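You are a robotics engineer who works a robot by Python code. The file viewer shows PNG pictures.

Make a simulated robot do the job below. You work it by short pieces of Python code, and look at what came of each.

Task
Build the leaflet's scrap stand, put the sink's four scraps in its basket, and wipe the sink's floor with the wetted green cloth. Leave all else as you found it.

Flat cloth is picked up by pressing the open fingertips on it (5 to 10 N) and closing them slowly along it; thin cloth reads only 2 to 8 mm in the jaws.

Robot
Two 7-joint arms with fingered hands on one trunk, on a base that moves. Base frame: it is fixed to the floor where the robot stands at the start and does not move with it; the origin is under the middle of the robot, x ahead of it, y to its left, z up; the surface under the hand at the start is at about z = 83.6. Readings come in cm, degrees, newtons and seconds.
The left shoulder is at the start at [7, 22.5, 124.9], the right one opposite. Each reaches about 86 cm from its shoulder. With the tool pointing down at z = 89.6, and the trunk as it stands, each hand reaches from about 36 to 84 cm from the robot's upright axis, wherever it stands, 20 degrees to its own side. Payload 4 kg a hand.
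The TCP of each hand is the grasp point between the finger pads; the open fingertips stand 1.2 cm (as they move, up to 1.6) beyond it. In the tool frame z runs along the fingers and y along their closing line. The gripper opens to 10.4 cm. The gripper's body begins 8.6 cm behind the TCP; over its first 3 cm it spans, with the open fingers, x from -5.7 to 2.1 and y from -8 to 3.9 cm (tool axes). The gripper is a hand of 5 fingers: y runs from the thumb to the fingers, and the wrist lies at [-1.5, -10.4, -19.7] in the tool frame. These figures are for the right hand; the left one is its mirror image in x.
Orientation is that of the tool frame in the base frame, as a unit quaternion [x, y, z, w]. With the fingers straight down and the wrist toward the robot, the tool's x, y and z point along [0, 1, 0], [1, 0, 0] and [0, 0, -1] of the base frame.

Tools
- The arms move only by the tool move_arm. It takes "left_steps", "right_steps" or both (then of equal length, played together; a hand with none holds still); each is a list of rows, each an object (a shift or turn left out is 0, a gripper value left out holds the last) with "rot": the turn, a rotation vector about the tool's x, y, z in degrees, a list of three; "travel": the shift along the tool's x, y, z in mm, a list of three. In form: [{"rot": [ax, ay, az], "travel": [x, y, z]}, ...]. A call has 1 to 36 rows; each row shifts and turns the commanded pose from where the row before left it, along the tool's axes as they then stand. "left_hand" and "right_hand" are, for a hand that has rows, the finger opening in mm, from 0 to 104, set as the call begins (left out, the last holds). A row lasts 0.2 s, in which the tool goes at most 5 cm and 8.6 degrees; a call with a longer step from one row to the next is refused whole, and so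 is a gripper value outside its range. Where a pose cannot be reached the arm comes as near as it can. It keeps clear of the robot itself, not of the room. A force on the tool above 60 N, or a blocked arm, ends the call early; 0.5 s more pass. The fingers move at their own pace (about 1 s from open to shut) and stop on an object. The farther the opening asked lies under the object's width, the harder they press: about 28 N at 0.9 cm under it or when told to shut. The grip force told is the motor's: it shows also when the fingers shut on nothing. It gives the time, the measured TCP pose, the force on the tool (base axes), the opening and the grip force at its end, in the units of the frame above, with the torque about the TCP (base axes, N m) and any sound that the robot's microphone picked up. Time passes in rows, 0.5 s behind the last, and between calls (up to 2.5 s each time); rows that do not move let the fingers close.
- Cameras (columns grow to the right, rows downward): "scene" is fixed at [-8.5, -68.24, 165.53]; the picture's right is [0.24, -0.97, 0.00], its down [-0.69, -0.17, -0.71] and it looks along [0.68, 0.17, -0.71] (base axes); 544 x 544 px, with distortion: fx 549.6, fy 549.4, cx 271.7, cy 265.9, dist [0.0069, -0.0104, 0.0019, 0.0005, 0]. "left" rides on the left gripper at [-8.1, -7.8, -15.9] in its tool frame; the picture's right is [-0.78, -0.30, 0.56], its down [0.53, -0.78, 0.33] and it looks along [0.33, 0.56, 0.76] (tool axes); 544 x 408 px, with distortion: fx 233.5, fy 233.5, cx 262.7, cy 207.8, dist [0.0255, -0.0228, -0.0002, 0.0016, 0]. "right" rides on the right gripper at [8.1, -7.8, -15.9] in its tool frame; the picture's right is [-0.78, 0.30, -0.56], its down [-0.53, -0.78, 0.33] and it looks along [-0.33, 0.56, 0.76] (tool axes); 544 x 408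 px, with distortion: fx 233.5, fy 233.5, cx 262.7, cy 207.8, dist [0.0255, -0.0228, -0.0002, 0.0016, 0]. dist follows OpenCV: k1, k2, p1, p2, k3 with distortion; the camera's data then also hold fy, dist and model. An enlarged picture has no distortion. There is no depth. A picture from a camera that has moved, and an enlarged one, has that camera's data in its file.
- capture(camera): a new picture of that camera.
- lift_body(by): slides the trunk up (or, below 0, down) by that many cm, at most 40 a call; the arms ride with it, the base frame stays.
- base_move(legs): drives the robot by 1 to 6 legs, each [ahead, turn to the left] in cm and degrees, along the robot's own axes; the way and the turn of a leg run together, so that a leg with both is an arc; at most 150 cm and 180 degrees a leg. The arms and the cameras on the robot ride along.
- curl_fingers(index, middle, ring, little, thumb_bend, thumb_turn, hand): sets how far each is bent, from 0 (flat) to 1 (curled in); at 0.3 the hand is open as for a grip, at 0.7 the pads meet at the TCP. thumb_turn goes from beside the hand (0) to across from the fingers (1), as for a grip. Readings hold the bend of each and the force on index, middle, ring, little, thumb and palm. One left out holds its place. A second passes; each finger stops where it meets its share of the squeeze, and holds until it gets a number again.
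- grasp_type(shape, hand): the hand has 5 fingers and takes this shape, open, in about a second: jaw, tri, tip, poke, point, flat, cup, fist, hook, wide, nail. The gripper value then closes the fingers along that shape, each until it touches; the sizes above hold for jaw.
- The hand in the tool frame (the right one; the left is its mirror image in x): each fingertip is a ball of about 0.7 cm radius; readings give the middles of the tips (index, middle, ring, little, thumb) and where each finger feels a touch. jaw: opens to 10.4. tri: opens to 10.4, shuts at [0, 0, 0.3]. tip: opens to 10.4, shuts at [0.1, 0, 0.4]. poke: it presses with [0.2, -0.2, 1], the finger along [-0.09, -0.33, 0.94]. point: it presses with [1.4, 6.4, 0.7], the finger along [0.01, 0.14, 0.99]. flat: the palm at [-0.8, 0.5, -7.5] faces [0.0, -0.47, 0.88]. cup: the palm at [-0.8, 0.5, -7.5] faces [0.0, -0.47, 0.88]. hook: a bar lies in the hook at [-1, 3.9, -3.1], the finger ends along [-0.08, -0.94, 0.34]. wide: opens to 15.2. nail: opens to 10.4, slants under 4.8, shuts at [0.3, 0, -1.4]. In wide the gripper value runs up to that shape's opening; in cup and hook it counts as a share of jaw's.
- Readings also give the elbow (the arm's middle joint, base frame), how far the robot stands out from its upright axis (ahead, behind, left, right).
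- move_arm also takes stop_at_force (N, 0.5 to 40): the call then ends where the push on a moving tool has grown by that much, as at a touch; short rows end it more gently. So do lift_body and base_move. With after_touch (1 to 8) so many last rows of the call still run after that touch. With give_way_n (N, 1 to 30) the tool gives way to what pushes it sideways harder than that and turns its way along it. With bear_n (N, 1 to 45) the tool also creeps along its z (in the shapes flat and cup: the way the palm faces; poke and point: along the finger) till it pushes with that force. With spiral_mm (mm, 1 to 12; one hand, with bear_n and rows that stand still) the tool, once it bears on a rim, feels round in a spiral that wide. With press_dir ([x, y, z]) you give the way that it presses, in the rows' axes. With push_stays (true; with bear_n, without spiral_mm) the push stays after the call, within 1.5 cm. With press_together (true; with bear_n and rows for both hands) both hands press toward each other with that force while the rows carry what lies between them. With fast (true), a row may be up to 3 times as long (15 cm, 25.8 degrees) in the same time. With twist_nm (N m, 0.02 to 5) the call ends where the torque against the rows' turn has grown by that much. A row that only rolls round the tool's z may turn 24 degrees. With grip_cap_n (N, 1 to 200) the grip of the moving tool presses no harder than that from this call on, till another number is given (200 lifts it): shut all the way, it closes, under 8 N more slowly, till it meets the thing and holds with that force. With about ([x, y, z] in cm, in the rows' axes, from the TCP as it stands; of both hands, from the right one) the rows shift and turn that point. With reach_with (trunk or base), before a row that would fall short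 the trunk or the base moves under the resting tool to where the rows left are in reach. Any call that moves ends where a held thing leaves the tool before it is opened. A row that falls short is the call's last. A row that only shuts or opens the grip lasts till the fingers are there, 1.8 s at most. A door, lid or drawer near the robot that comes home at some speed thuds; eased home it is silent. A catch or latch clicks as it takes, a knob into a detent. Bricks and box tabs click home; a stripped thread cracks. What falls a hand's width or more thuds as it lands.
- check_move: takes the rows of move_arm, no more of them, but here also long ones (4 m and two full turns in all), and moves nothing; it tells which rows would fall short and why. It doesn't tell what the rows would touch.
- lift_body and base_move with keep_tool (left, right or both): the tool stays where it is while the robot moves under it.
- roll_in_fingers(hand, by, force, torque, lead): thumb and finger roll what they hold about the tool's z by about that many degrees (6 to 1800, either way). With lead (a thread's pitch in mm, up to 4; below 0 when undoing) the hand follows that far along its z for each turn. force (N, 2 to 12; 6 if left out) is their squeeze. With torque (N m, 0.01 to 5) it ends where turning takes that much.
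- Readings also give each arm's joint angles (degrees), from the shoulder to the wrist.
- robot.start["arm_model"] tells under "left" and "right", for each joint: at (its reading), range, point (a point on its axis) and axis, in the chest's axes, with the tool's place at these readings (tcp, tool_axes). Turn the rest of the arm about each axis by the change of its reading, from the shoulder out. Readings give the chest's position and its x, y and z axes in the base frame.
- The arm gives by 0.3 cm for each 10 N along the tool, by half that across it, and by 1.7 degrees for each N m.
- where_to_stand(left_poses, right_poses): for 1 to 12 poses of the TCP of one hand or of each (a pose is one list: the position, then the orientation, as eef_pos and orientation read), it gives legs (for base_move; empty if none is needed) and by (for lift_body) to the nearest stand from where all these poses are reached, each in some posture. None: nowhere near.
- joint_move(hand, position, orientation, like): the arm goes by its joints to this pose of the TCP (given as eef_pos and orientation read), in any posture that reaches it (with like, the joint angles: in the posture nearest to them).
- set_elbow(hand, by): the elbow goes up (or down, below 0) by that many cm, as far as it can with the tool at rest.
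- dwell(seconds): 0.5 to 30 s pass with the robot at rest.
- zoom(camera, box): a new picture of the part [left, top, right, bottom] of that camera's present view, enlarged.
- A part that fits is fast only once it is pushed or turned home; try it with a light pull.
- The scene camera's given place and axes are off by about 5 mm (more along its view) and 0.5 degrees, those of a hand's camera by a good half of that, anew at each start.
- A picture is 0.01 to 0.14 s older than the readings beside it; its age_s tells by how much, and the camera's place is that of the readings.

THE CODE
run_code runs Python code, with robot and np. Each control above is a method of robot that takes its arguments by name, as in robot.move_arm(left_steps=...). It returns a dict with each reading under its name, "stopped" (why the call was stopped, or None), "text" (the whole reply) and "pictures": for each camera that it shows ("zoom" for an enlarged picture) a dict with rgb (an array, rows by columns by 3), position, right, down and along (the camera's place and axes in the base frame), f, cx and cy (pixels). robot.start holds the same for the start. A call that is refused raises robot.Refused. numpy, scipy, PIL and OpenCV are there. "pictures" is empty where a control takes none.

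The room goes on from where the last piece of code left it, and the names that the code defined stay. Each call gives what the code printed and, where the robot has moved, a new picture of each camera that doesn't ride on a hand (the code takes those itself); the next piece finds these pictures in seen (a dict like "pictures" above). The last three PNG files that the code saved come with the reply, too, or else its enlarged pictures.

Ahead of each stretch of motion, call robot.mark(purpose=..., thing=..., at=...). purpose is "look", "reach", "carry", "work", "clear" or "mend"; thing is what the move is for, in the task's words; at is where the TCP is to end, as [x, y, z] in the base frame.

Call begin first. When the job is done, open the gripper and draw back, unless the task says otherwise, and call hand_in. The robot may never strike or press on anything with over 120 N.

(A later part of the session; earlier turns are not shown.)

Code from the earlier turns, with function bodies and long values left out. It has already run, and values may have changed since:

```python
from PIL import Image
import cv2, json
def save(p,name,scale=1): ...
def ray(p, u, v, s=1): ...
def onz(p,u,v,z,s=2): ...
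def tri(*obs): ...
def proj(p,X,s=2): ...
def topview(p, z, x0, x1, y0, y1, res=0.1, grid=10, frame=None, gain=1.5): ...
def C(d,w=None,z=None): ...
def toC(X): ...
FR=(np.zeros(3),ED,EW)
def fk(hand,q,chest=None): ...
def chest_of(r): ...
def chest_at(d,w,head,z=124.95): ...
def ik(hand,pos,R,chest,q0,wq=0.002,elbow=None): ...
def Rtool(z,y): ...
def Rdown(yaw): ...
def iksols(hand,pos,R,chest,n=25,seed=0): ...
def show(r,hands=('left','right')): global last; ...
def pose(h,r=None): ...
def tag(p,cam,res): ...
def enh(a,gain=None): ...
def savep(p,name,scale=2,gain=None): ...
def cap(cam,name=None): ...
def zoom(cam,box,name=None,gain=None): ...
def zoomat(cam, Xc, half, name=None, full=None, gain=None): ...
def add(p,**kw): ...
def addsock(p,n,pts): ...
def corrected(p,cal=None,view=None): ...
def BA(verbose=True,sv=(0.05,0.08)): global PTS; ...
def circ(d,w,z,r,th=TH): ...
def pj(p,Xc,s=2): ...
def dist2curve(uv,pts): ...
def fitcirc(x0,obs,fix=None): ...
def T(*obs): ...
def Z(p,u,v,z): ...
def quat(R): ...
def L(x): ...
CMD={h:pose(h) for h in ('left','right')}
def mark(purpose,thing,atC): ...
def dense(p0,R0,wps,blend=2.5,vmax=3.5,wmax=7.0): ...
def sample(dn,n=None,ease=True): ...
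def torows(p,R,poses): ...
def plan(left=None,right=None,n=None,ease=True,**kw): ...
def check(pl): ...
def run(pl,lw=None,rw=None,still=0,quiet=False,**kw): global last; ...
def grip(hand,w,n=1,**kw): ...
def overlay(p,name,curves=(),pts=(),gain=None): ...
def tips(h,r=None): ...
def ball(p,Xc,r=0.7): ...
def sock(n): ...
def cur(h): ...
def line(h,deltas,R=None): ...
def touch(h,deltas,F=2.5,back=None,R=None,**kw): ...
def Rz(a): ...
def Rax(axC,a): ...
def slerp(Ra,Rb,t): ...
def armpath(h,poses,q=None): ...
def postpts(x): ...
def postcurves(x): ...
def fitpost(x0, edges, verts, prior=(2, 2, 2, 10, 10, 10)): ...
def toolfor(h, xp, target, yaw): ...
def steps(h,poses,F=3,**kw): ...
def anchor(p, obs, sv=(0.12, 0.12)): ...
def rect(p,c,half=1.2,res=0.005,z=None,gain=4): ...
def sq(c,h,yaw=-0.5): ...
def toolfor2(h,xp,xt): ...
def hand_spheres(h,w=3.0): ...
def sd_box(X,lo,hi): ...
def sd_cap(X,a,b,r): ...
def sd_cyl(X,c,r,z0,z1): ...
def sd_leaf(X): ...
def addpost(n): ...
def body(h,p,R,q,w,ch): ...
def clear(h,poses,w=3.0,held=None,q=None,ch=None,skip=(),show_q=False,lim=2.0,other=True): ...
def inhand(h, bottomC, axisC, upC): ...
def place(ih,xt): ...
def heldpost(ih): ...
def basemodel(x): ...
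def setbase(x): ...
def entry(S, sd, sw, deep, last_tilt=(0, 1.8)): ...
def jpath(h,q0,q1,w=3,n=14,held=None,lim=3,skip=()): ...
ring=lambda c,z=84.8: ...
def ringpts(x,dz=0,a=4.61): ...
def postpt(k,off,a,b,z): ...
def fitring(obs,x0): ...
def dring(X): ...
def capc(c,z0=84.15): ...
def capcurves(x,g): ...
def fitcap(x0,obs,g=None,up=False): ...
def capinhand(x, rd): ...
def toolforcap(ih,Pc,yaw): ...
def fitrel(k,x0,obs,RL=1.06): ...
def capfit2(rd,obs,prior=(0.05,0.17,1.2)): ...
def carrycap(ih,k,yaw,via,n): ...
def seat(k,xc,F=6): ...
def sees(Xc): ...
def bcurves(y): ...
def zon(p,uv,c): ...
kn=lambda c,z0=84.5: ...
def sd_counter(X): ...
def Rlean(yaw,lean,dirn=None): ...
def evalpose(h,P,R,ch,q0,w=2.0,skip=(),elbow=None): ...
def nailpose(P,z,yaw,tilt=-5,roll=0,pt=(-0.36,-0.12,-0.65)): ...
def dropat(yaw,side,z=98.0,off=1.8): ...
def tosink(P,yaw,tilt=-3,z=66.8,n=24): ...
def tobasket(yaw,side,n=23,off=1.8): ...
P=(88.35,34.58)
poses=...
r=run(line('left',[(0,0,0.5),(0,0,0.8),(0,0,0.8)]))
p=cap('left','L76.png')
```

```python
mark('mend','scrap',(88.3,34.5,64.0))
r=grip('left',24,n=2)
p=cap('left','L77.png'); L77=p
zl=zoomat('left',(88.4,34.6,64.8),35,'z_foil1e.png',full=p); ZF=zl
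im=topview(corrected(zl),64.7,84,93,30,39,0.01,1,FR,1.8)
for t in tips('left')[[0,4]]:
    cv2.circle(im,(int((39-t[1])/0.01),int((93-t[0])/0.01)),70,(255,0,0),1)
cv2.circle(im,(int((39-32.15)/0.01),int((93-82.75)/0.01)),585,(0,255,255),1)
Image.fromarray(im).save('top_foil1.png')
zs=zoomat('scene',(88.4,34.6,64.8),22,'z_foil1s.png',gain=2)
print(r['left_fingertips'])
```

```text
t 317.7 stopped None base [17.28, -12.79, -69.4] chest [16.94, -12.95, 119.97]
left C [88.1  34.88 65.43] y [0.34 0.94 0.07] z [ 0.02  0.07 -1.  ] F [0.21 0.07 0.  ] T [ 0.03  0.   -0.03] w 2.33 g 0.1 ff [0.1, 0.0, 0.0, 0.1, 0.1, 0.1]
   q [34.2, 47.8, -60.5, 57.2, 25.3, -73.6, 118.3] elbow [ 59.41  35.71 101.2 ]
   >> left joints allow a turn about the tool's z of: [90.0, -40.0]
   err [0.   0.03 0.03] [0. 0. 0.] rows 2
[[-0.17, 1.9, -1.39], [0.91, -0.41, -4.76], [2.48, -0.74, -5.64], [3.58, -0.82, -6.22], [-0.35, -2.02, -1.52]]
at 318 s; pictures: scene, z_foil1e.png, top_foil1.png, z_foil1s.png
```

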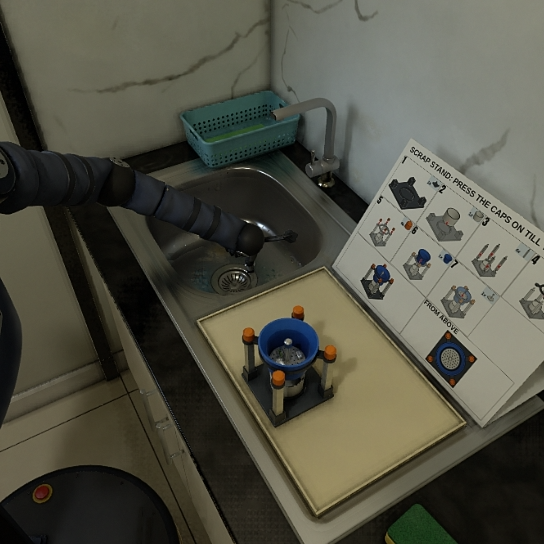

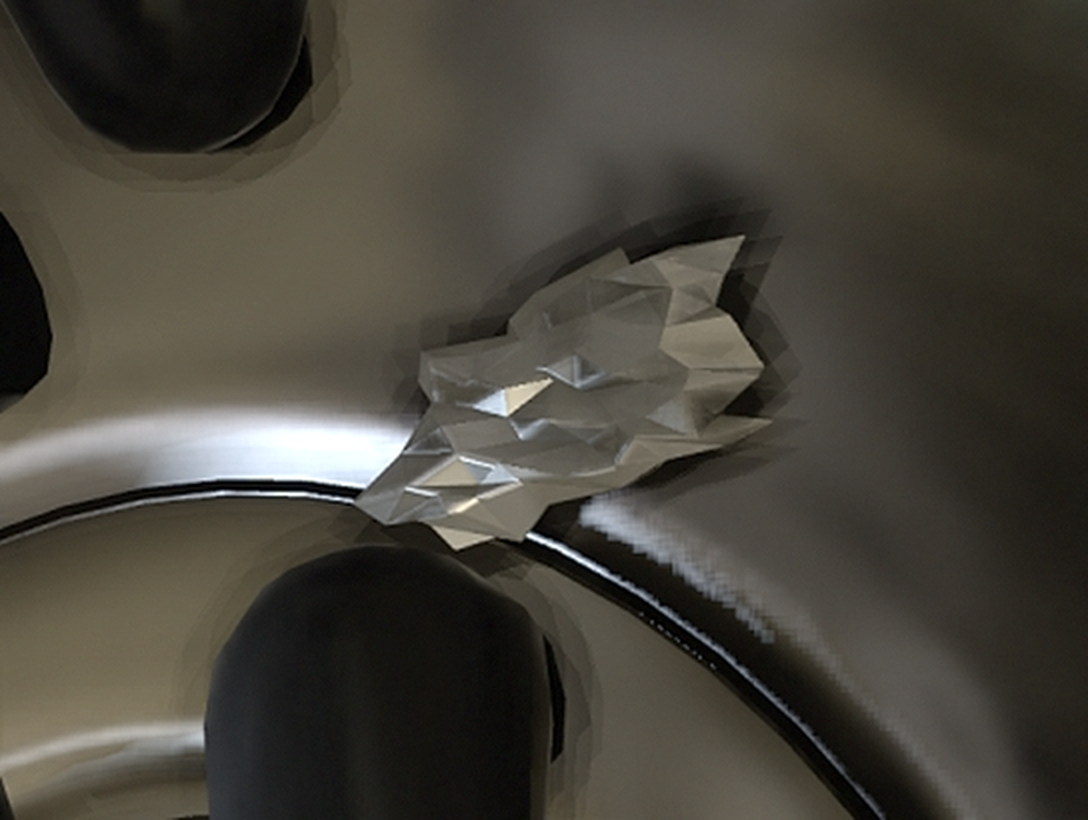

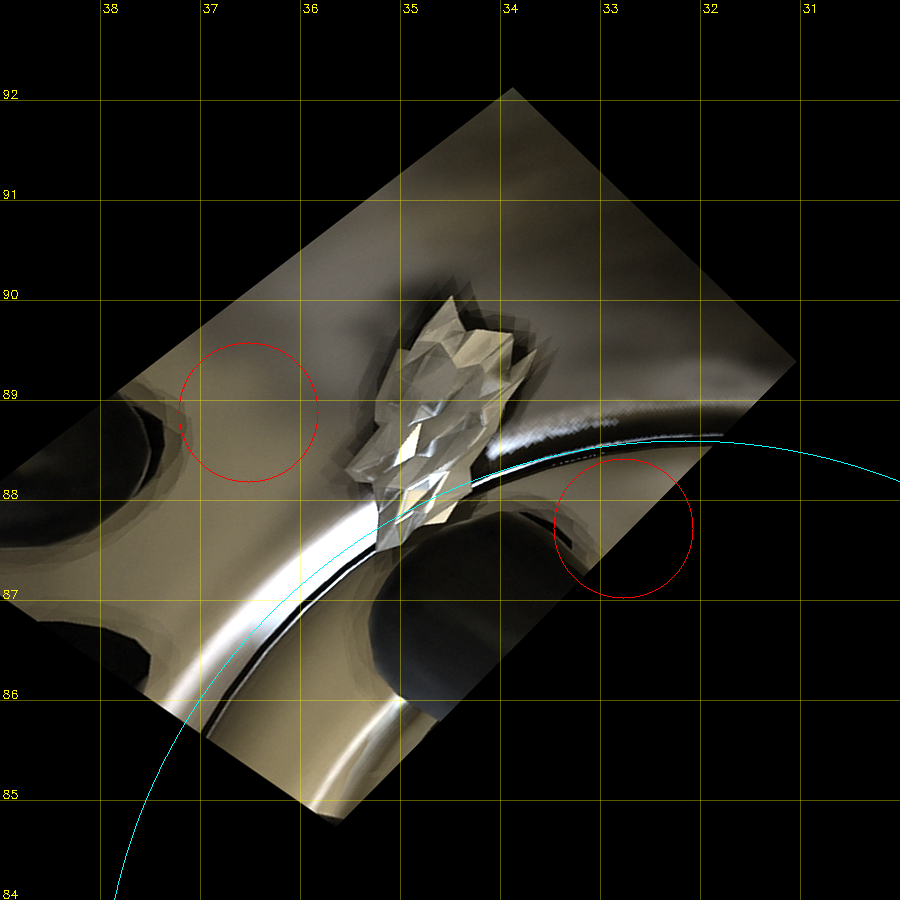

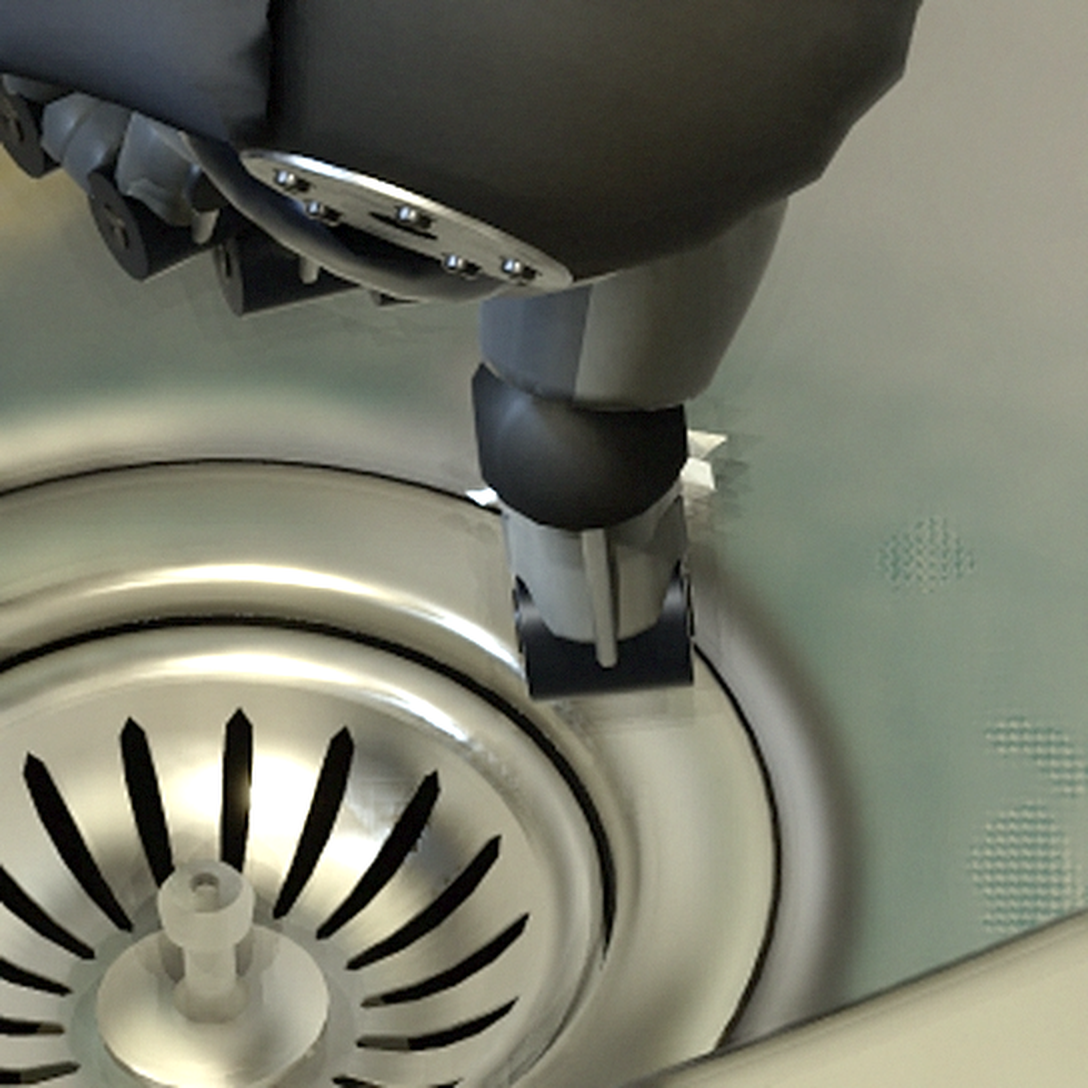

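```python
P=(88.9,34.55)
poses=[nailpose(P,z,67,tilt=t,roll=ro) for z,t,ro in [(66.0,-6,-2),(65.6,-7,-3),(65.2,-7,-3),(64.95,-7,-3),(64.8,-7,-3),(64.65,-7,-3),(64.5,-7,-3),(64.35,-7,-3),(64.2,-7,-3)]]
clear('left',poses,w=2,lim=3)
r=steps('left',poses,F=2.2,lw=20)
print(r.get('left_touch')); print(tips('left')[[0,4]])
r=grip('left',20,n=2,bear_n=5)
def touchC(r,h='left'):
    p,R=pose(h,r); return [None if t is None else toC(p+R@np.array(t)).round(2).tolist() for t in (r.get(h+'_touch') or [])]
print(touchC(r)); print(tips('left')[[0,4]])
zl=zoomat('left',(88.8,34.6,64.8),35,'z_foil1f.png')
```

```text
clearances<3: {('counter', 'tip'): (-2.3, 8), ('counter', 'fing'): (-0.3, 8), ('counter', 'thumb'): (-0.8, 8), ('counter', 'ring'): (2.1, 8), ('counter', 'little'): (2.5, 8)}
t 319.9 stopped stopped in row 8 (left hand): the force on the tool changed by as much as was asked; the commanded pose now lies on the row's line, as far along as the tool got base [17.28, -12.79, -69.4] chest [16.91, -12.95, 119.97]
left C [88.6  34.83 64.11] y [0.38 0.92 0.12] z [ 0.09  0.09 -0.99] F [ 0.07 -0.07  0.8 ] T [-0.04 -0.05 -0.03] w 2.02 g 0.0 ff [0.0, 0.0, 0.0, 0.0, 0.8, 0.0]
   q [32.7, 46.5, -61.8, 55.7, 19.6, -69.5, 122.0] elbow [ 58.83  35.47 100.38]
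   >> left_touch: [-, -, -, -, [-0.26, -1.83, -0.7]]
   >> left joints allow a turn about the tool's z of: [140.0, -40.0]
   >> stopped in row 8 (left hand): the force on the tool changed by as much as was asked; the commanded pose now lies on the row's line, as far along as the tool got
   cmd [88.68 34.86 64.11]
[None, None, None, None, [-0.26, -1.83, -0.7]]
[[89.47 36.29 65.55]
 [87.98 32.91 65.34]]
t 320.5 stopped None base [17.28, -12.79, -69.4] chest [16.96, -12.99, 119.84]
left C [88.64 34.8  64.08] y [0.38 0.92 0.12] z [ 0.09  0.09 -0.99] F [-0.49  0.07  2.2 ] T [-0.08  0.01  0.07] w 2.03 g 0.1 ff [0.0, 0.0, 0.0, 0.0, 2.8, 0.1]
   q [32.8, 46.3, -61.8, 55.4, 19.6, -69.3, 122.0] elbow [58.86 35.4  99.84]
   >> left_touch: [-, -, -, -, [-0.21, -1.82, -0.75]]
   >> left joints allow a turn about the tool's z of: [130.0, -40.0]
   err [-0.03 -0.06 -0.03] [0.16 0.36 0.17] rows 2
[None, None, None, None, [88.07, 32.98, 64.61]]
[[89.52 36.26 65.52]
 [88.02 32.88 65.31]]
at 320 s; pictures: scene, z_foil1f.png
```

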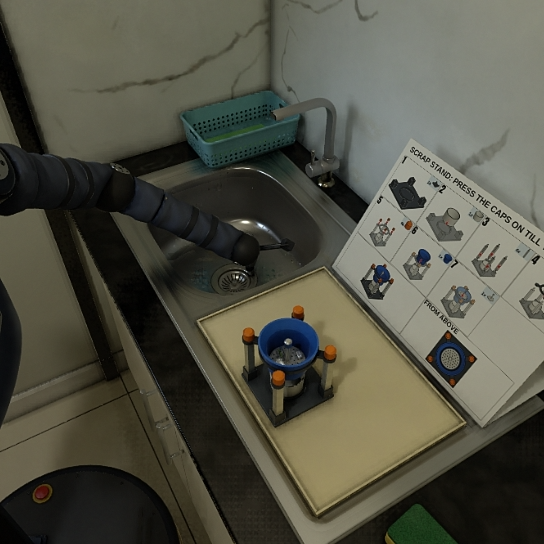

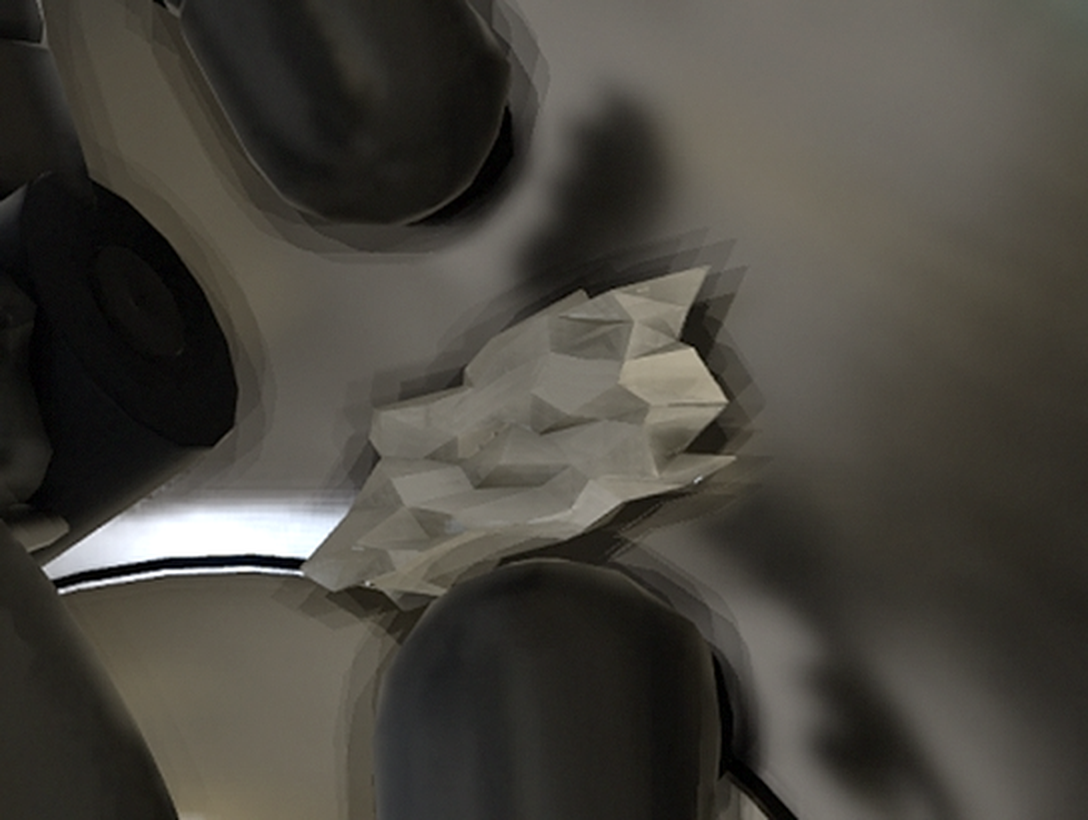

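```python
r=grip('left',20,n=2,bear_n=5)
print(touchC(r)); print(tips('left')[[0,4]])
r=grip('left',0,n=5,grip_cap_n=5,bear_n=5)
print(touchC(r),r['left_touch'],r['left_fingertips']); print(tips('left')[[0,4]])
zl=zoomat('left',(88.8,34.6,64.8),35,'z_foil1g.png')
```

```text
t 321.0 stopped None base [17.28, -12.79, -69.4] chest [16.95, -12.99, 119.83]
left C [88.67 34.8  64.07] y [0.38 0.92 0.12] z [ 0.09  0.09 -0.99] F [-1.91 -0.92  4.5 ] T [-0.12  0.04  0.01] w 2.05 g 0.1 ff [0.1, 0.0, 0.0, 0.0, 5.0, 0.1]
   q [32.8, 46.3, -61.7, 55.3, 19.6, -69.2, 121.9] elbow [58.86 35.4  99.84]
   >> left_touch: [-, -, -, -, [-0.15, -1.91, -0.77]]
   >> left joints allow a turn about the tool's z of: [130.0, -40.0]
   err [ 0.03 -0.   -0.01] [-0.11 -0.02 -0.01] rows 2
[None, None, None, None, [88.01, 32.92, 64.61]]
[[89.54 36.26 65.51]
 [88.05 32.88 65.31]]
t 322.7 stopped None base [17.28, -12.79, -69.4] chest [16.96, -12.99, 119.83]
left C [88.73 34.91 64.04] y [0.38 0.92 0.12] z [ 0.09  0.1  -0.99] F [-0.07  0.78  3.7 ] T [-0.   -0.04 -0.02] w 0.65 g 4.7 ff [5.0, 0.0, 0.0, 0.1, 7.1, 0.1]
   q [32.7, 46.3, -61.7, 55.2, 19.5, -69.2, 122.0] elbow [58.86 35.4  99.84]
   >> left_touch: [[-0.06, 0.43, -0.85], -, -, -, [-0.21, -0.75, -0.9]]
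   >> left joints allow a turn about the tool's z of: [130.0, -40.0]
   err [ 0.06  0.11 -0.03] [ 0.16 -0.2  -0.  ] rows 5
[[88.88, 35.2, 64.94], None, None, None, [88.56, 34.06, 64.85]] [[-0.06, 0.43, -0.85], None, None, None, [-0.21, -0.75, -0.9]] [[-0.44, 0.83, -1.42], [0.88, -0.42, -5.29], [2.58, -0.7, -6.15], [3.65, -0.79, -6.72], [-0.35, -1.31, -1.57]]
[[89.32 35.36 65.57]
 [88.41 33.42 65.45]]
at 323 s; pictures: scene, z_foil1g.png
```

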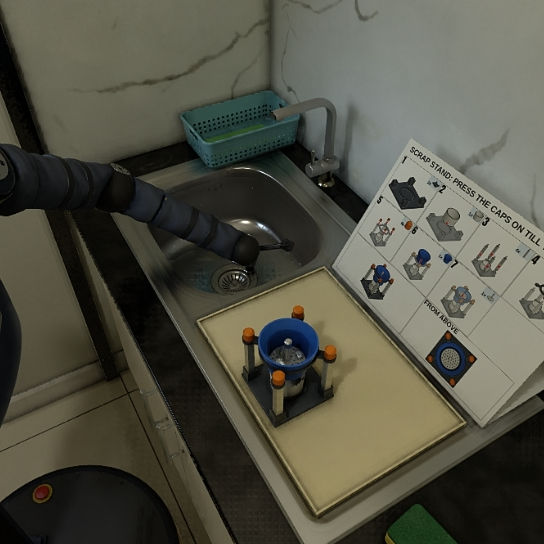

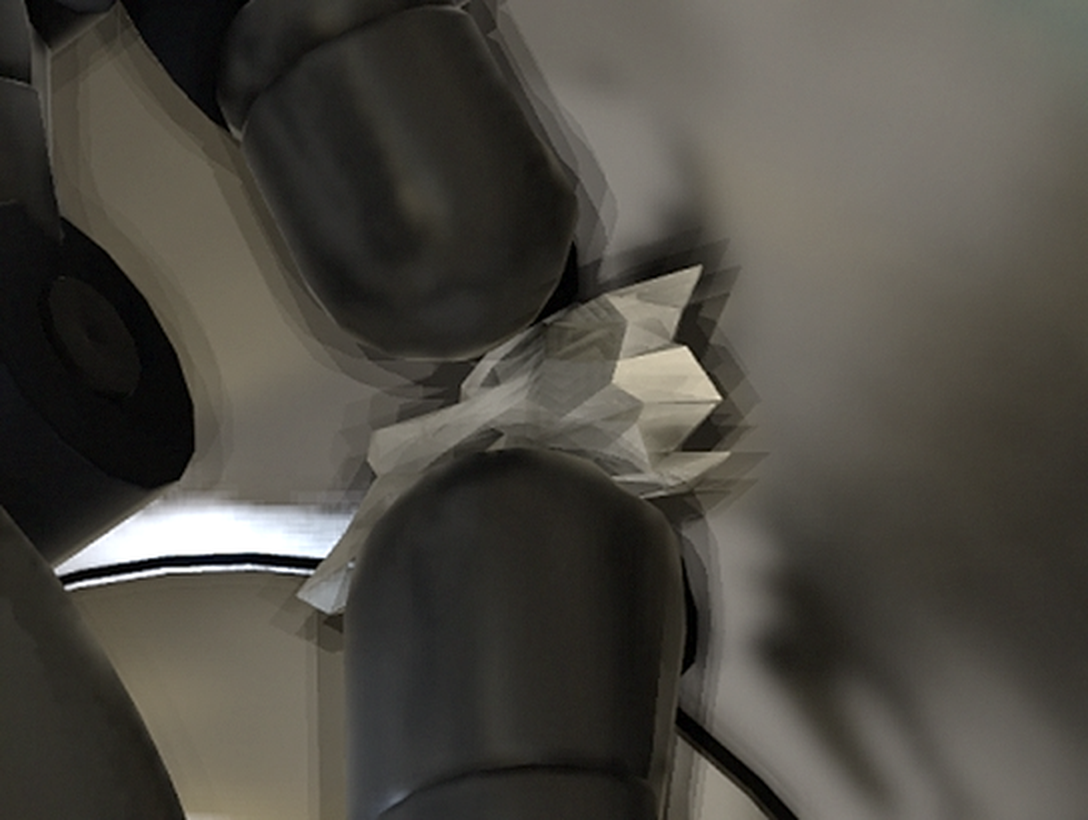

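```python
CMD['left']=(CMD['left'][0]+np.array([0,0,-0.1]),CMD['left'][1])
mark('carry','scrap',(70.5,-10.0,97.4))
r=run(line('left',[(0,0,0.3),(0,0,0.5),(0,0,0.8),(0,0,0.6)]))
print(touchC(r),r.get('left_touch'),r['left_fingertips'])
p=cap('left'); 
zl=zoomat('left',toC(pose('left')[0])+np.array([0,0,0.3]),40,'z_foil1h.png')
```

```text
t 324.0 stopped stopped in row 4 (left hand): the held thing left the tool; the commanded pose is now the measured one base [17.28, -12.79, -69.4] chest [17.04, -13.03, 119.91]
left C [88.69 34.91 65.02] y [0.38 0.92 0.12] z [ 0.09  0.09 -0.99] F [0.42 0.42 0.6 ] T [ 0.03 -0.01  0.01] w 0.01 g 4.8 ff [0.0, 0.0, 0.0, 0.0, 0.0, 0.0]
   q [32.4, 48.0, -60.9, 58.7, 19.8, -71.2, 121.7] elbow [ 58.68  36.21 100.81]
   >> left joints allow a turn about the tool's z of: [140.0, -40.0]
   >> stopped in row 4 (left hand): the held thing left the tool; the commanded pose is now the measured one
   err [-0.04 -0.   -1.12] [-0.05  0.22  0.1 ] rows 4
[] None [[-0.4, 0.47, -1.18], [0.91, -0.39, -4.86], [2.48, -0.74, -5.64], [3.65, -0.78, -6.18], [-0.14, -0.66, -1.44]]
at 324 s; pictures: scene, z_foil1h.png
```

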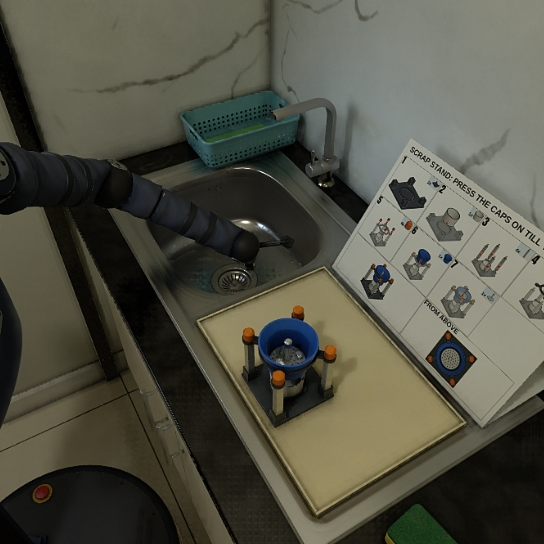

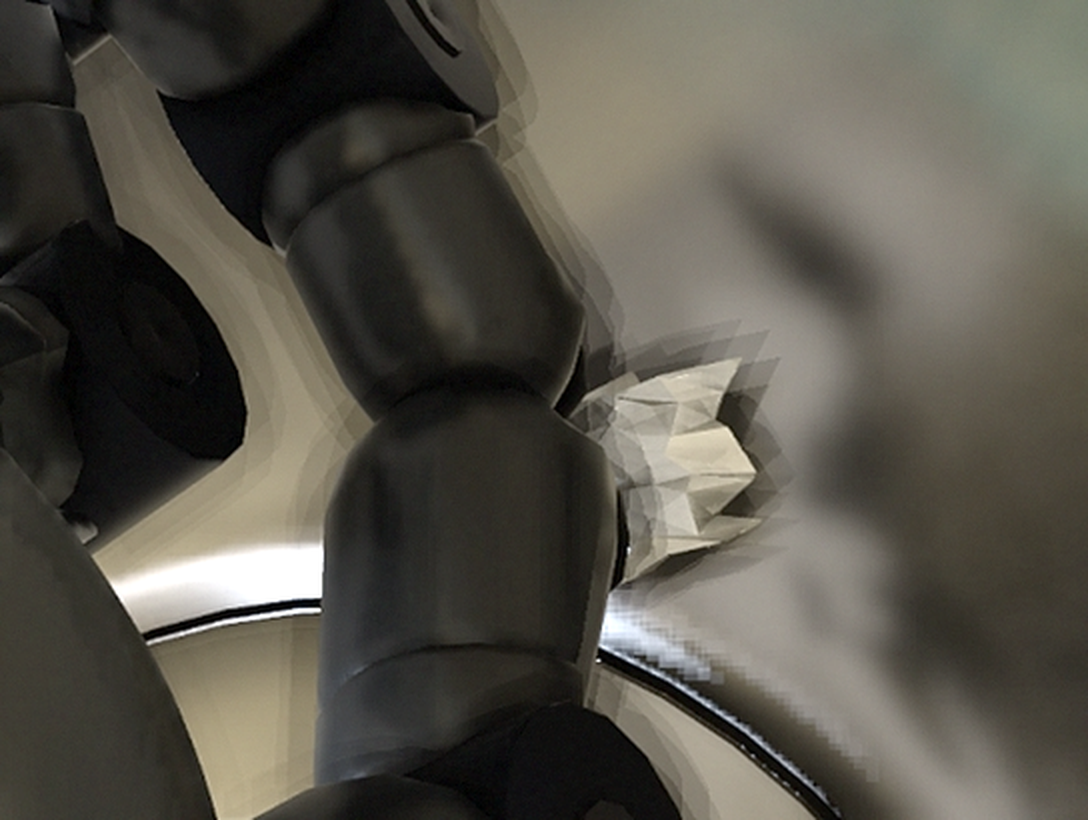

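```python
for yaw in (-10,-18,-24,-32):
    pe,Re=nailpose((88.7,34.6),66.8,yaw,tilt=-3)
    p0,R0=CMD['left']; s_=toC(p0)
    pm,Rm=nailpose((88.7,34.6),67.3,45,tilt=-5)
    pl=plan(left=[(toC(pm),Rm),(toC(pe),Re),(toC(nailpose((88.7,34.6),64.7,yaw,tilt=-3)[0]),Re)],n=18)
    print('yaw',yaw); check(pl); clear('left',pl['left'],w=3.6,show_q=4,lim=3)
```

```text
yaw -10
every row is in reach
left fingertips at the last pose, as now bent (base frame): [[87.4, -38.7, 65.4], [87.9, -37.1, 69.0], [89.0, -35.9, 69.8], [89.8, -35.2, 70.3], [86.9, -37.6, 65.6]]
0 [88.7 34.9 65.1] [ 32.  49. -61.  59.  20. -70. 121.] 0.0 0.0 elb [ 59.  36. 101.]
4 [88.6 35.  66.5] [ 30.  57. -64.  69.  19. -60. 110.] 0.0 0.0 elb [ 58.  40. 104.]
8 [88.7 35.  66.5] [ 29.  62. -67.  72.  17. -43. 100.] 0.0 0.0 elb [ 57.  43. 105.]
12 [88.8 34.9 66.3] [ 30.  66. -72.  69.  17. -24.  88.] 0.0 0.0 elb [ 56.  44. 107.]
16 [88.9 34.9 64.6] [ 36.  64. -84.  60.  21.  -5.  77.] 0.0 0.0 elb [ 58.  43. 107.]
17 [88.9 34.9 64.1] [ 35.  63. -83.  58.  21.  -5.  77.] 0.0 0.0 elb [ 58.  42. 106.]
clearances<3: {('counter', 'tip'): (-1.7, 17), ('counter', 'fing'): (0.1, 17), ('counter', 'thumb'): (-0.1, 17), ('counter', 'ring'): (2.6, 17)}
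yaw -18
every row is in reach
left fingertips at the last pose, as now bent (base frame): [[87.4, -38.7, 65.4], [88.0, -37.2, 69.0], [89.3, -36.2, 69.7], [90.2, -35.5, 70.3], [87.0, -37.6, 65.5]]
0 [88.7 34.9 65.1] [ 32.  49. -61.  59.  20. -70. 121.] 0.0 0.0 elb [ 59.  36. 101.]
4 [88.6 35.  66.6] [ 30.  58. -64.  70.  19. -58. 109.] 0.0 0.0 elb [ 57.  41. 104.]
8 [88.7 34.9 66.5] [ 28.  63. -68.  72.  16. -40.  98.] 0.0 0.0 elb [ 57.  43. 106.]
12 [88.8 34.9 66.3] [ 31.  66. -75.  68.  18. -18.  84.] 0.0 0.0 elb [ 57.  44. 107.]
16 [89.  34.9 64.7] [ 42.  64. -93.  56.  20.   4.  76.] 0.0 0.0 elb [ 59.  42. 108.]
17 [89.  34.9 64.1] [ 41.  63. -93.  54.  20.   4.  76.] 0.0 0.0 elb [ 59.  42. 107.]
clearances<3: {('counter', 'tip'): (-1.7, 17), ('counter', 'fing'): (0.1, 17), ('counter', 'thumb'): (-0.1, 17), ('counter', 'ring'): (2.6, 17)}
yaw -24
every row is in reach
left fingertips at the last pose, as now bent (base frame): [[87.3, -38.8, 65.4], [88.1, -37.3, 69.0], [89.5, -36.4, 69.7], [90.5, -35.9, 70.3], [87.0, -37.6, 65.5]]
0 [88.7 34.9 65.2] [ 32.  49. -61.  59.  20. -70. 121.] 0.0 0.0 elb [ 59.  36. 101.]
4 [88.6 35.  66.6] [ 30.  58. -65.  70.  19. -57. 108.] 0.0 0.0 elb [ 57.  41. 104.]
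8 [88.7 34.9 66.5] [ 28.  64. -68.  72.  16. -37.  97.] 0.0 0.0 elb [ 56.  43. 106.]
12 [88.9 34.9 66.3] [ 33.  67. -78.  66.  19. -13.  81.] 0.0 0.0 elb [ 57.  44. 108.]
16 [89.  34.9 64.7] [ 44.  63. -98.  53.  17.  10.  77.] 0.0 0.0 elb [ 59.  42. 108.]
17 [89.  34.9 64.1] [ 43.  62. -97.  51.  17.  11.  77.] 0.0 0.0 elb [ 59.  41. 107.]
clearances<3: {('counter', 'tip'): (-1.7, 17), ('counter', 'fing'): (0.1, 17), ('counter', 'thumb'): (-0.1, 17), ('counter', 'ring'): (2.6, 17)}
yaw -32
every row is in reach
left fingertips at the last pose, as now bent (base frame): [[87.2, -38.8, 65.5], [88.2, -37.4, 69.0], [89.7, -36.7, 69.8], [90.7, -36.4, 70.4], [87.1, -37.6, 65.6]]
0 [88.7 34.9 65.2] [ 32.  49. -61.  60.  20. -70. 121.] 0.0 0.0 elb [ 59.  37. 101.]
4 [88.6 35.  66.6] [ 30.  59. -65.  71.  19. -56. 107.] 0.0 0.0 elb [ 57.  41. 104.]
8 [88.7 34.9 66.5] [ 28.  65. -69.  71.  15. -33.  95.] 0.0 0.0 elb [ 56.  43. 106.]
12 [88.9 34.9 66.3] [ 37.  67. -84.  64.  19.  -7.  79.] 0.0 0.1 elb [ 57.  44. 108.]
16 [89.  34.8 64.8] [  45.   61. -100.   47.   12.   19.   77.] 0.0 0.0 elb [ 60.  41. 107.]
17 [89.  34.8 64.1] [  44.   60. -100.   45.   13.   20.   77.] 0.0 0.0 elb [ 60.  40. 107.]
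clearances<3: {('counter', 'tip'): (-1.7, 17), ('counter', 'fing'): (0.1, 17), ('counter', 'thumb'): (-0.1, 17), ('counter', 'ring'): (2.6, 17)}
at 324 s; pictures: scene
```

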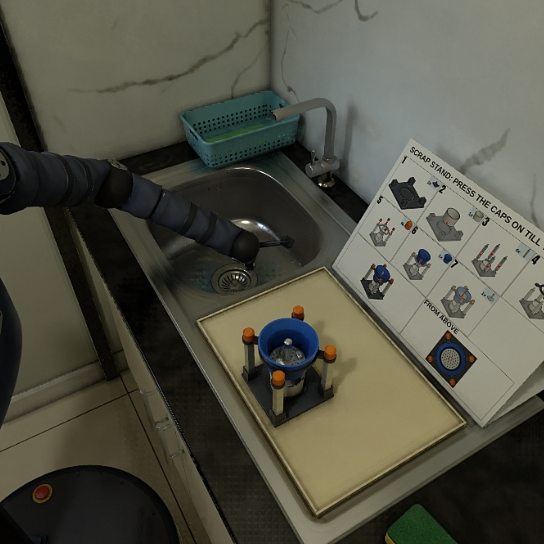

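```python
mark('mend','scrap',(89.0,34.9,64.1))
pm,Rm=nailpose((88.7,34.6),67.0,45,tilt=-4)
r=run(plan(left=[(toC(pm),Rm)],n=4),lw=36)
p=cap('left'); ZA=zoomat('left',(88.8,34.6,64.8),32,'z_foilA.png',full=p,gain=2.2)
pe,Re=nailpose((88.75,34.6),67.0,-20,tilt=-3)
r=run(plan(left=[(toC(pe),Re)],n=11))
p=cap('left'); ZB=zoomat('left',(88.8,34.6,64.8),32,'z_foilB.png',full=p)
clear('left',[pose('left')],w=3.6,lim=6)
print(r['left_fingertips'])
```

```text
Traceback (most recent call last):
  File "code200", line 3, in <module>
    r=run(plan(left=[(toC(pm),Rm)],n=4),lw=36)
  File "code21", line 42, in run
    r=robot.move_arm(**a,**kw)
Refused: row 2 steps farther than a row can; nothing moved
at 324 s; pictures: scene
```

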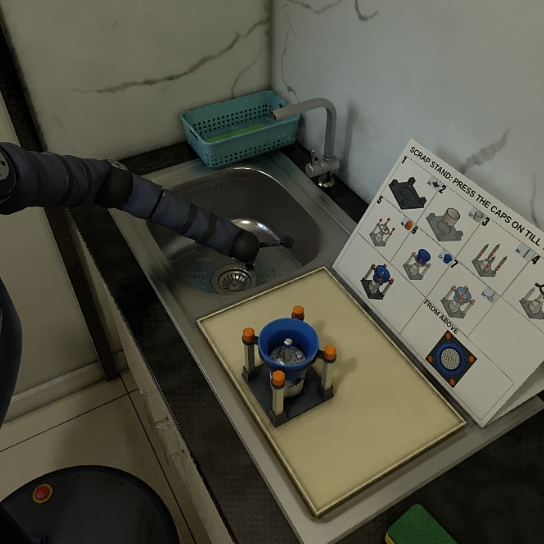

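```python
pl=plan(left=[(toC(pm),Rm)]); print(len(pl['left']))
r=run(pl,lw=36)
p=cap('left'); ZA=zoomat('left',(88.8,34.6,64.8),32,'z_foilA.png',full=p,gain=2.2)
pe,Re=nailpose((88.75,34.6),67.0,-20,tilt=-3)
pl=plan(left=[(toC(pe),Re)]); print(len(pl['left']))
r=run(pl)
p=cap('left'); ZB=zoomat('left',(88.8,34.6,64.8),32,'z_foilB.png',full=p)
clear('left',[pose('left')],w=3.6,lim=6)
print(r['left_fingertips'])
```

```text
6
t 325.7 stopped None base [17.28, -12.79, -69.4] chest [17.03, -12.99, 119.91]
left C [88.51 34.85 66.45] y [0.71 0.7  0.07] z [ 0.05  0.05 -1.  ] F [ 0.49 -0.21  0.6 ] T [-0.   -0.01 -0.06] w 3.64 g 0.1 ff [0.0, 0.1, 0.1, 0.0, 0.1, 0.0]
   q [29.3, 57.4, -62.7, 69.4, 20.3, -58.4, 107.9] elbow [ 57.47  40.66 103.77]
   >> left joints allow a turn about the tool's z of: [110.0, -70.0]
   err [-0.05 -0.12  0.09] [-0.19 -0.03 -0.25] rows 6
12
t 328.6 stopped None base [17.28, -12.79, -69.4] chest [17.03, -12.99, 119.91]
left C [88.87 34.85 66.57] y [ 0.94 -0.34  0.06] z [ 0.05 -0.02 -1.  ] F [-0.28 -0.42 -0.3 ] T [0.01 0.01 0.01] w 3.64 g 0.0 ff [0.0, 0.1, 0.0, 0.0, 0.0, 0.0]
   q [47.4, 66.6, -100.6, 59.9, 29.2, 4.8, 68.4] elbow [ 58.75  42.96 109.65]
   >> left joints allow a turn about the tool's z of: [40.0, -130.0]
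   err [-0.15 -0.04  0.21] [-0.11 -0.26 -0.15] rows 12
clearances<6: {('counter', 'tip'): (0.8, 0), ('counter', 'fing'): (2.6, 0), ('counter', 'thumb'): (2.4, 0), ('counter', 'ring'): (5.1, 0), ('counter', 'little'): (5.6, 0)}
[[-0.22, 2.48, -1.43], [0.87, -0.4, -4.72], [2.48, -0.74, -5.64], [3.65, -0.78, -6.18], [-0.21, -2.6, -1.57]]
at 329 s; pictures: scene, z_foilA.png, z_foilB.png
```

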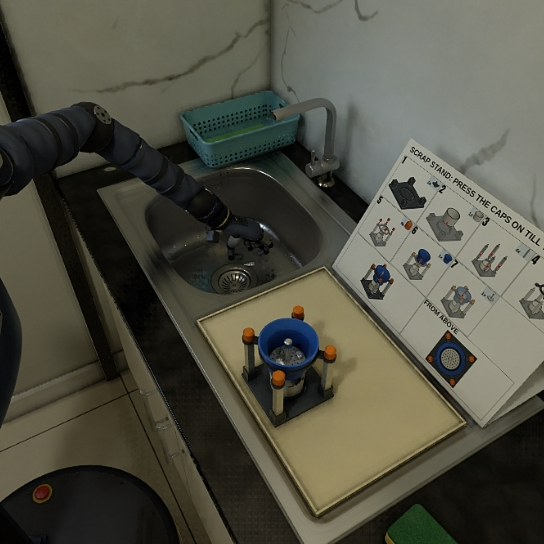

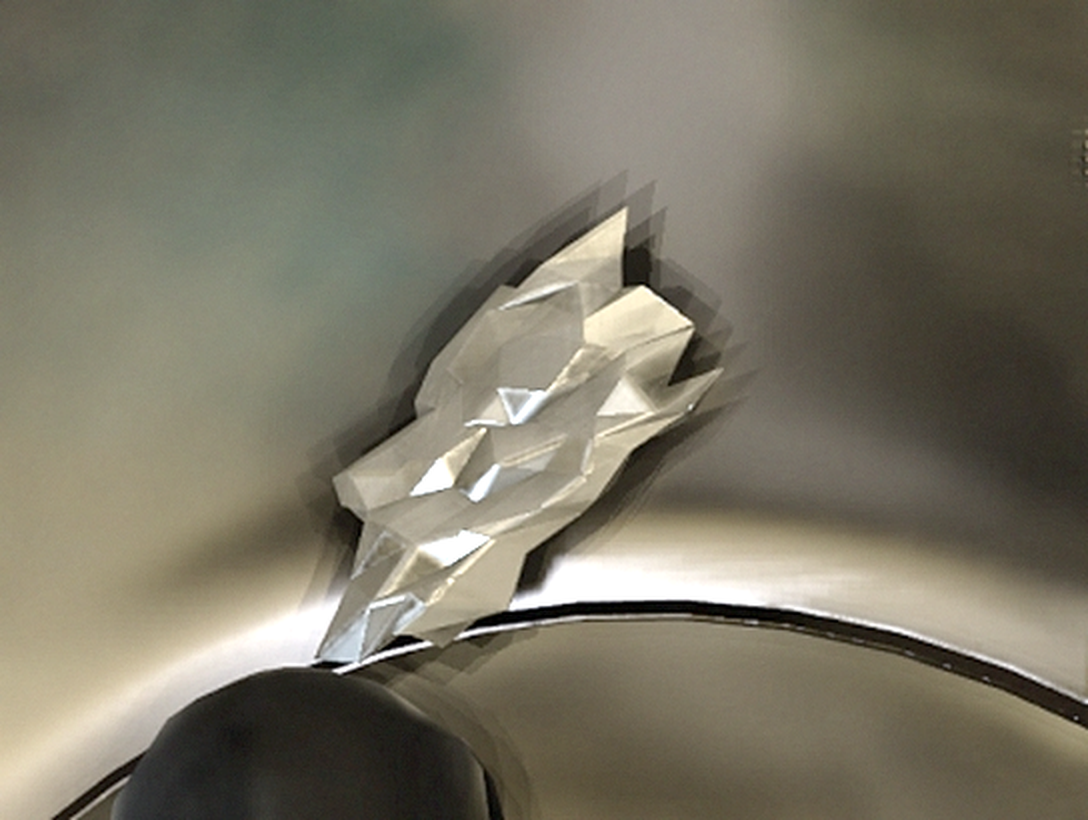

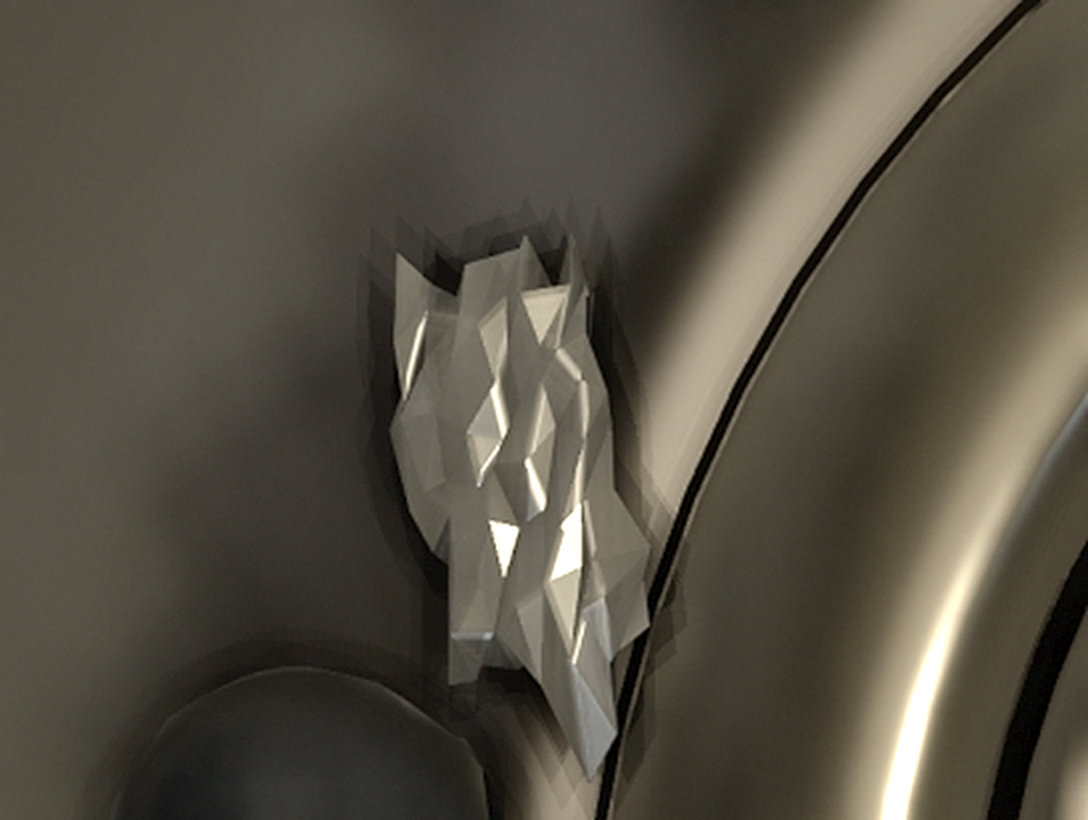

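```python
m={'farL':((627,207),(398,254)),'farML':((642,285),(465,265)),'farMR':((694,325),(525,236)),'farR':((722,368),(570,234)),'tip':((316,659),(590,779)),'lobeL':((333,478),(449,637)),'lobeL2':((340,503),(449,685)),'nearR':((445,646),(649,627)),'lobeR':((511,608),(648,547)),'top1':((485,428),(480,485)),'top2':((410,497),(503,578)),'top3':((493,541),(582,502)),'sideL':((503,285),(391,430))}
for k,(a,b) in m.items():
    print(k,T((ZA,*a),(ZB,*b)))
for z in (64.3,64.5,64.7):
    ra=[np.hypot(*(Z(ZA,u,v,z)[:2]-[82.75,32.15])) for u,v in [(60,812),(650,607),(900,635),(1080,710)]]
    rb=[np.hypot(*(Z(ZB,u,v,z)[:2]-[82.75,32.15])) for u,v in [(605,810),(700,480),(860,185),(1030,5)]]
    print(z,np.round(ra,2),np.round(rb,2))
im=topview(corrected(ZB),64.8,84,93,30,39,0.01,1,FR,1.5)
for t in tips('left')[[0,4]]:
    cv2.circle(im,(int((39-t[1])/0.01),int((93-t[0])/0.01)),70,(255,0,0),1)
cv2.circle(im,(int((39-32.15)/0.01),int((93-82.75)/0.01)),585,(0,255,255),1)
Image.fromarray(im).save('top_foil1.png')
```

```text
farL (array([90.1 , 34.4 , 64.96]), [0.02, 0.02])
farML (array([89.76, 34.18, 64.93]), [0.02, 0.02])
farMR (array([89.66, 33.87, 64.85]), [0.02, 0.02])
farR (array([89.52, 33.71, 64.75]), [0.02, 0.02])
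tip (array([87.49, 35.44, 64.64]), [0.02, 0.02])
lobeL (array([88.35, 35.44, 65.04]), [0.02, 0.02])
lobeL2 (array([88.28, 35.62, 64.77]), [0.05, 0.05])
nearR (array([87.8 , 34.74, 64.63]), [0.02, 0.02])
lobeR (array([88.09, 34.49, 64.6 ]), [0.01, 0.01])
top1 (array([88.87, 34.85, 64.84]), [0.02, 0.02])
top2 (array([88.41, 35.07, 64.9 ]), [0.01, 0.01])
top3 (array([88.36, 34.52, 64.89]), [0.01, 0.01])
sideL (array([89.55, 35.08, 64.76]), [0.01, 0.01])
64.3 [5.91 5.88 5.92 5.9 ] [5.85 5.88 5.96 5.95]
64.5 [5.79 5.84 5.91 5.91] [5.73 5.76 5.84 5.84]
64.7 [5.68 5.8  5.9  5.91] [5.61 5.64 5.72 5.72]
at 329 s; pictures: top_foil1.png
```

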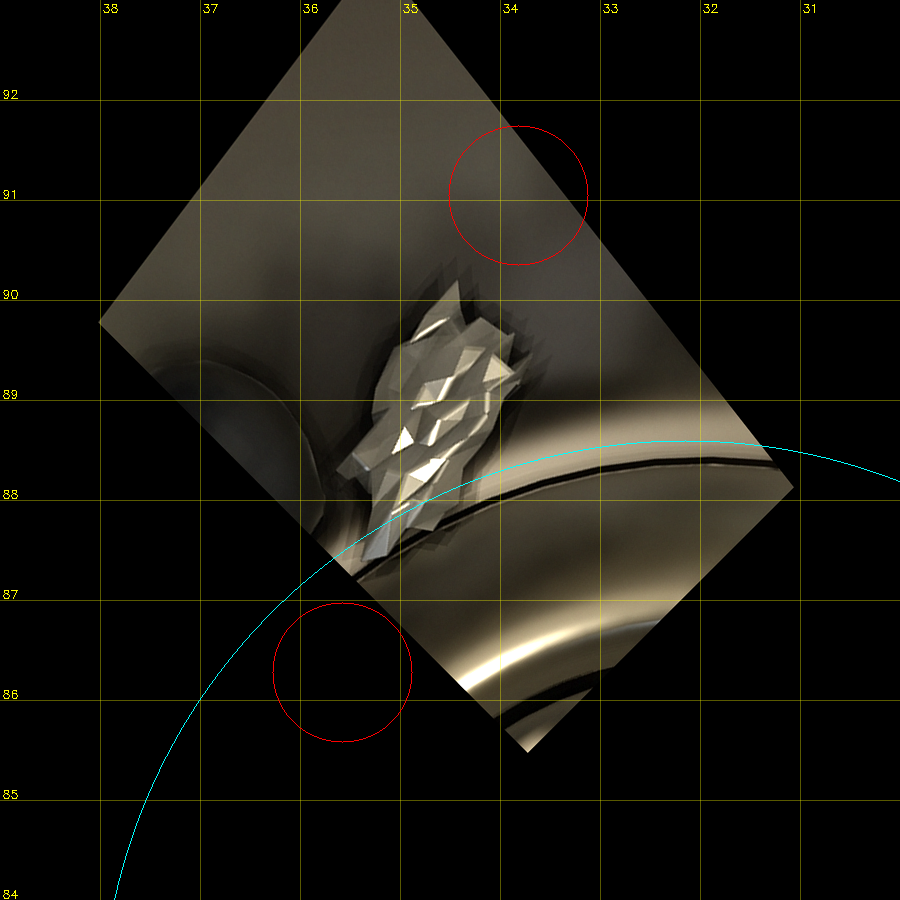

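```python
P=(88.69,34.70); pt=(-0.27,-0.1,-0.65)
poses=[nailpose(P,z,y,tilt=-3.5,pt=pt) for z,y in [(66.5,-23),(66.0,-26),(65.5,-28),(65.2,-28),(64.95,-28),(64.8,-28),(64.65,-28),(64.5,-28),(64.35,-28),(64.2,-28)]]
clear('left',poses,w=3.6,lim=4,show_q=3)
r=steps('left',poses,F=2.2)
print(touchC(r)); print(tips('left')[[0,4]])
zl=zoomat('left',(88.7,34.7,64.8),36,'z_foil1i.png')
im=topview(corrected(zl),64.8,84,93,30,39,0.01,1,FR,1.5)
for t in tips('left')[[0,4]]:
    cv2.circle(im,(int((39-t[1])/0.01),int((93-t[0])/0.01)),70,(255,0,0),1)
Image.fromarray(im).save('top_foil1.png')
```

```text
0 [88.9 34.9 65.9] [  47.   65. -102.   57.   28.    9.   68.] 0.0 0.0 elb [ 59.  42. 109.]
3 [88.9 34.9 64.6] [  47.   62. -105.   50.   26.   16.   69.] 0.0 0.0 elb [ 60.  41. 108.]
6 [88.9 34.9 64. ] [  46.   61. -105.   48.   26.   16.   69.] 0.0 0.0 elb [ 60.  41. 107.]
9 [88.9 34.9 63.6] [  46.   60. -104.   47.   27.   17.   69.] 0.0 0.0 elb [ 60.  40. 107.]
clearances<4: {('counter', 'tip'): (-2.2, 9), ('counter', 'fing'): (-0.4, 9), ('counter', 'thumb'): (-0.7, 9), ('counter', 'ring'): (2.1, 9), ('counter', 'little'): (2.7, 9)}
t 331.1 stopped stopped in row 10 (left hand): the force on the tool changed by as much as was asked; the commanded pose now lies on the row's line, as far along as the tool got base [17.28, -12.79, -69.4] chest [17.0, -12.98, 119.9]
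left C [88.72 34.95 64.07] y [ 0.88 -0.47  0.06] z [ 0.05 -0.03 -1.  ] F [-1.06 -0.35  0.6 ] T [ 0.04  0.01 -0.02] w 3.67 g 0.0 ff [0.1, 0.0, 0.0, 0.1, 0.4, 0.0]
   q [46.0, 61.0, -104.2, 48.7, 26.8, 16.2, 68.2] elbow [ 59.73  40.82 107.2 ]
   >> left_touch: [-, -, -, -, [0.34, -2.96, -0.71]]
   >> left joints allow a turn about the tool's z of: [20.0, -130.0]
   >> stopped in row 10 (left hand): the force on the tool changed by as much as was asked; the commanded pose now lies on the row's line, as far along as the tool got
   cmd [88.94 34.87 64.07]
[None, None, None, None, [86.23, 36.66, 64.59]]
[[90.73 33.65 65.65]
 [86.24 36.03 65.48]]
at 331 s; pictures: scene, z_foil1i.png, top_foil1.png
```

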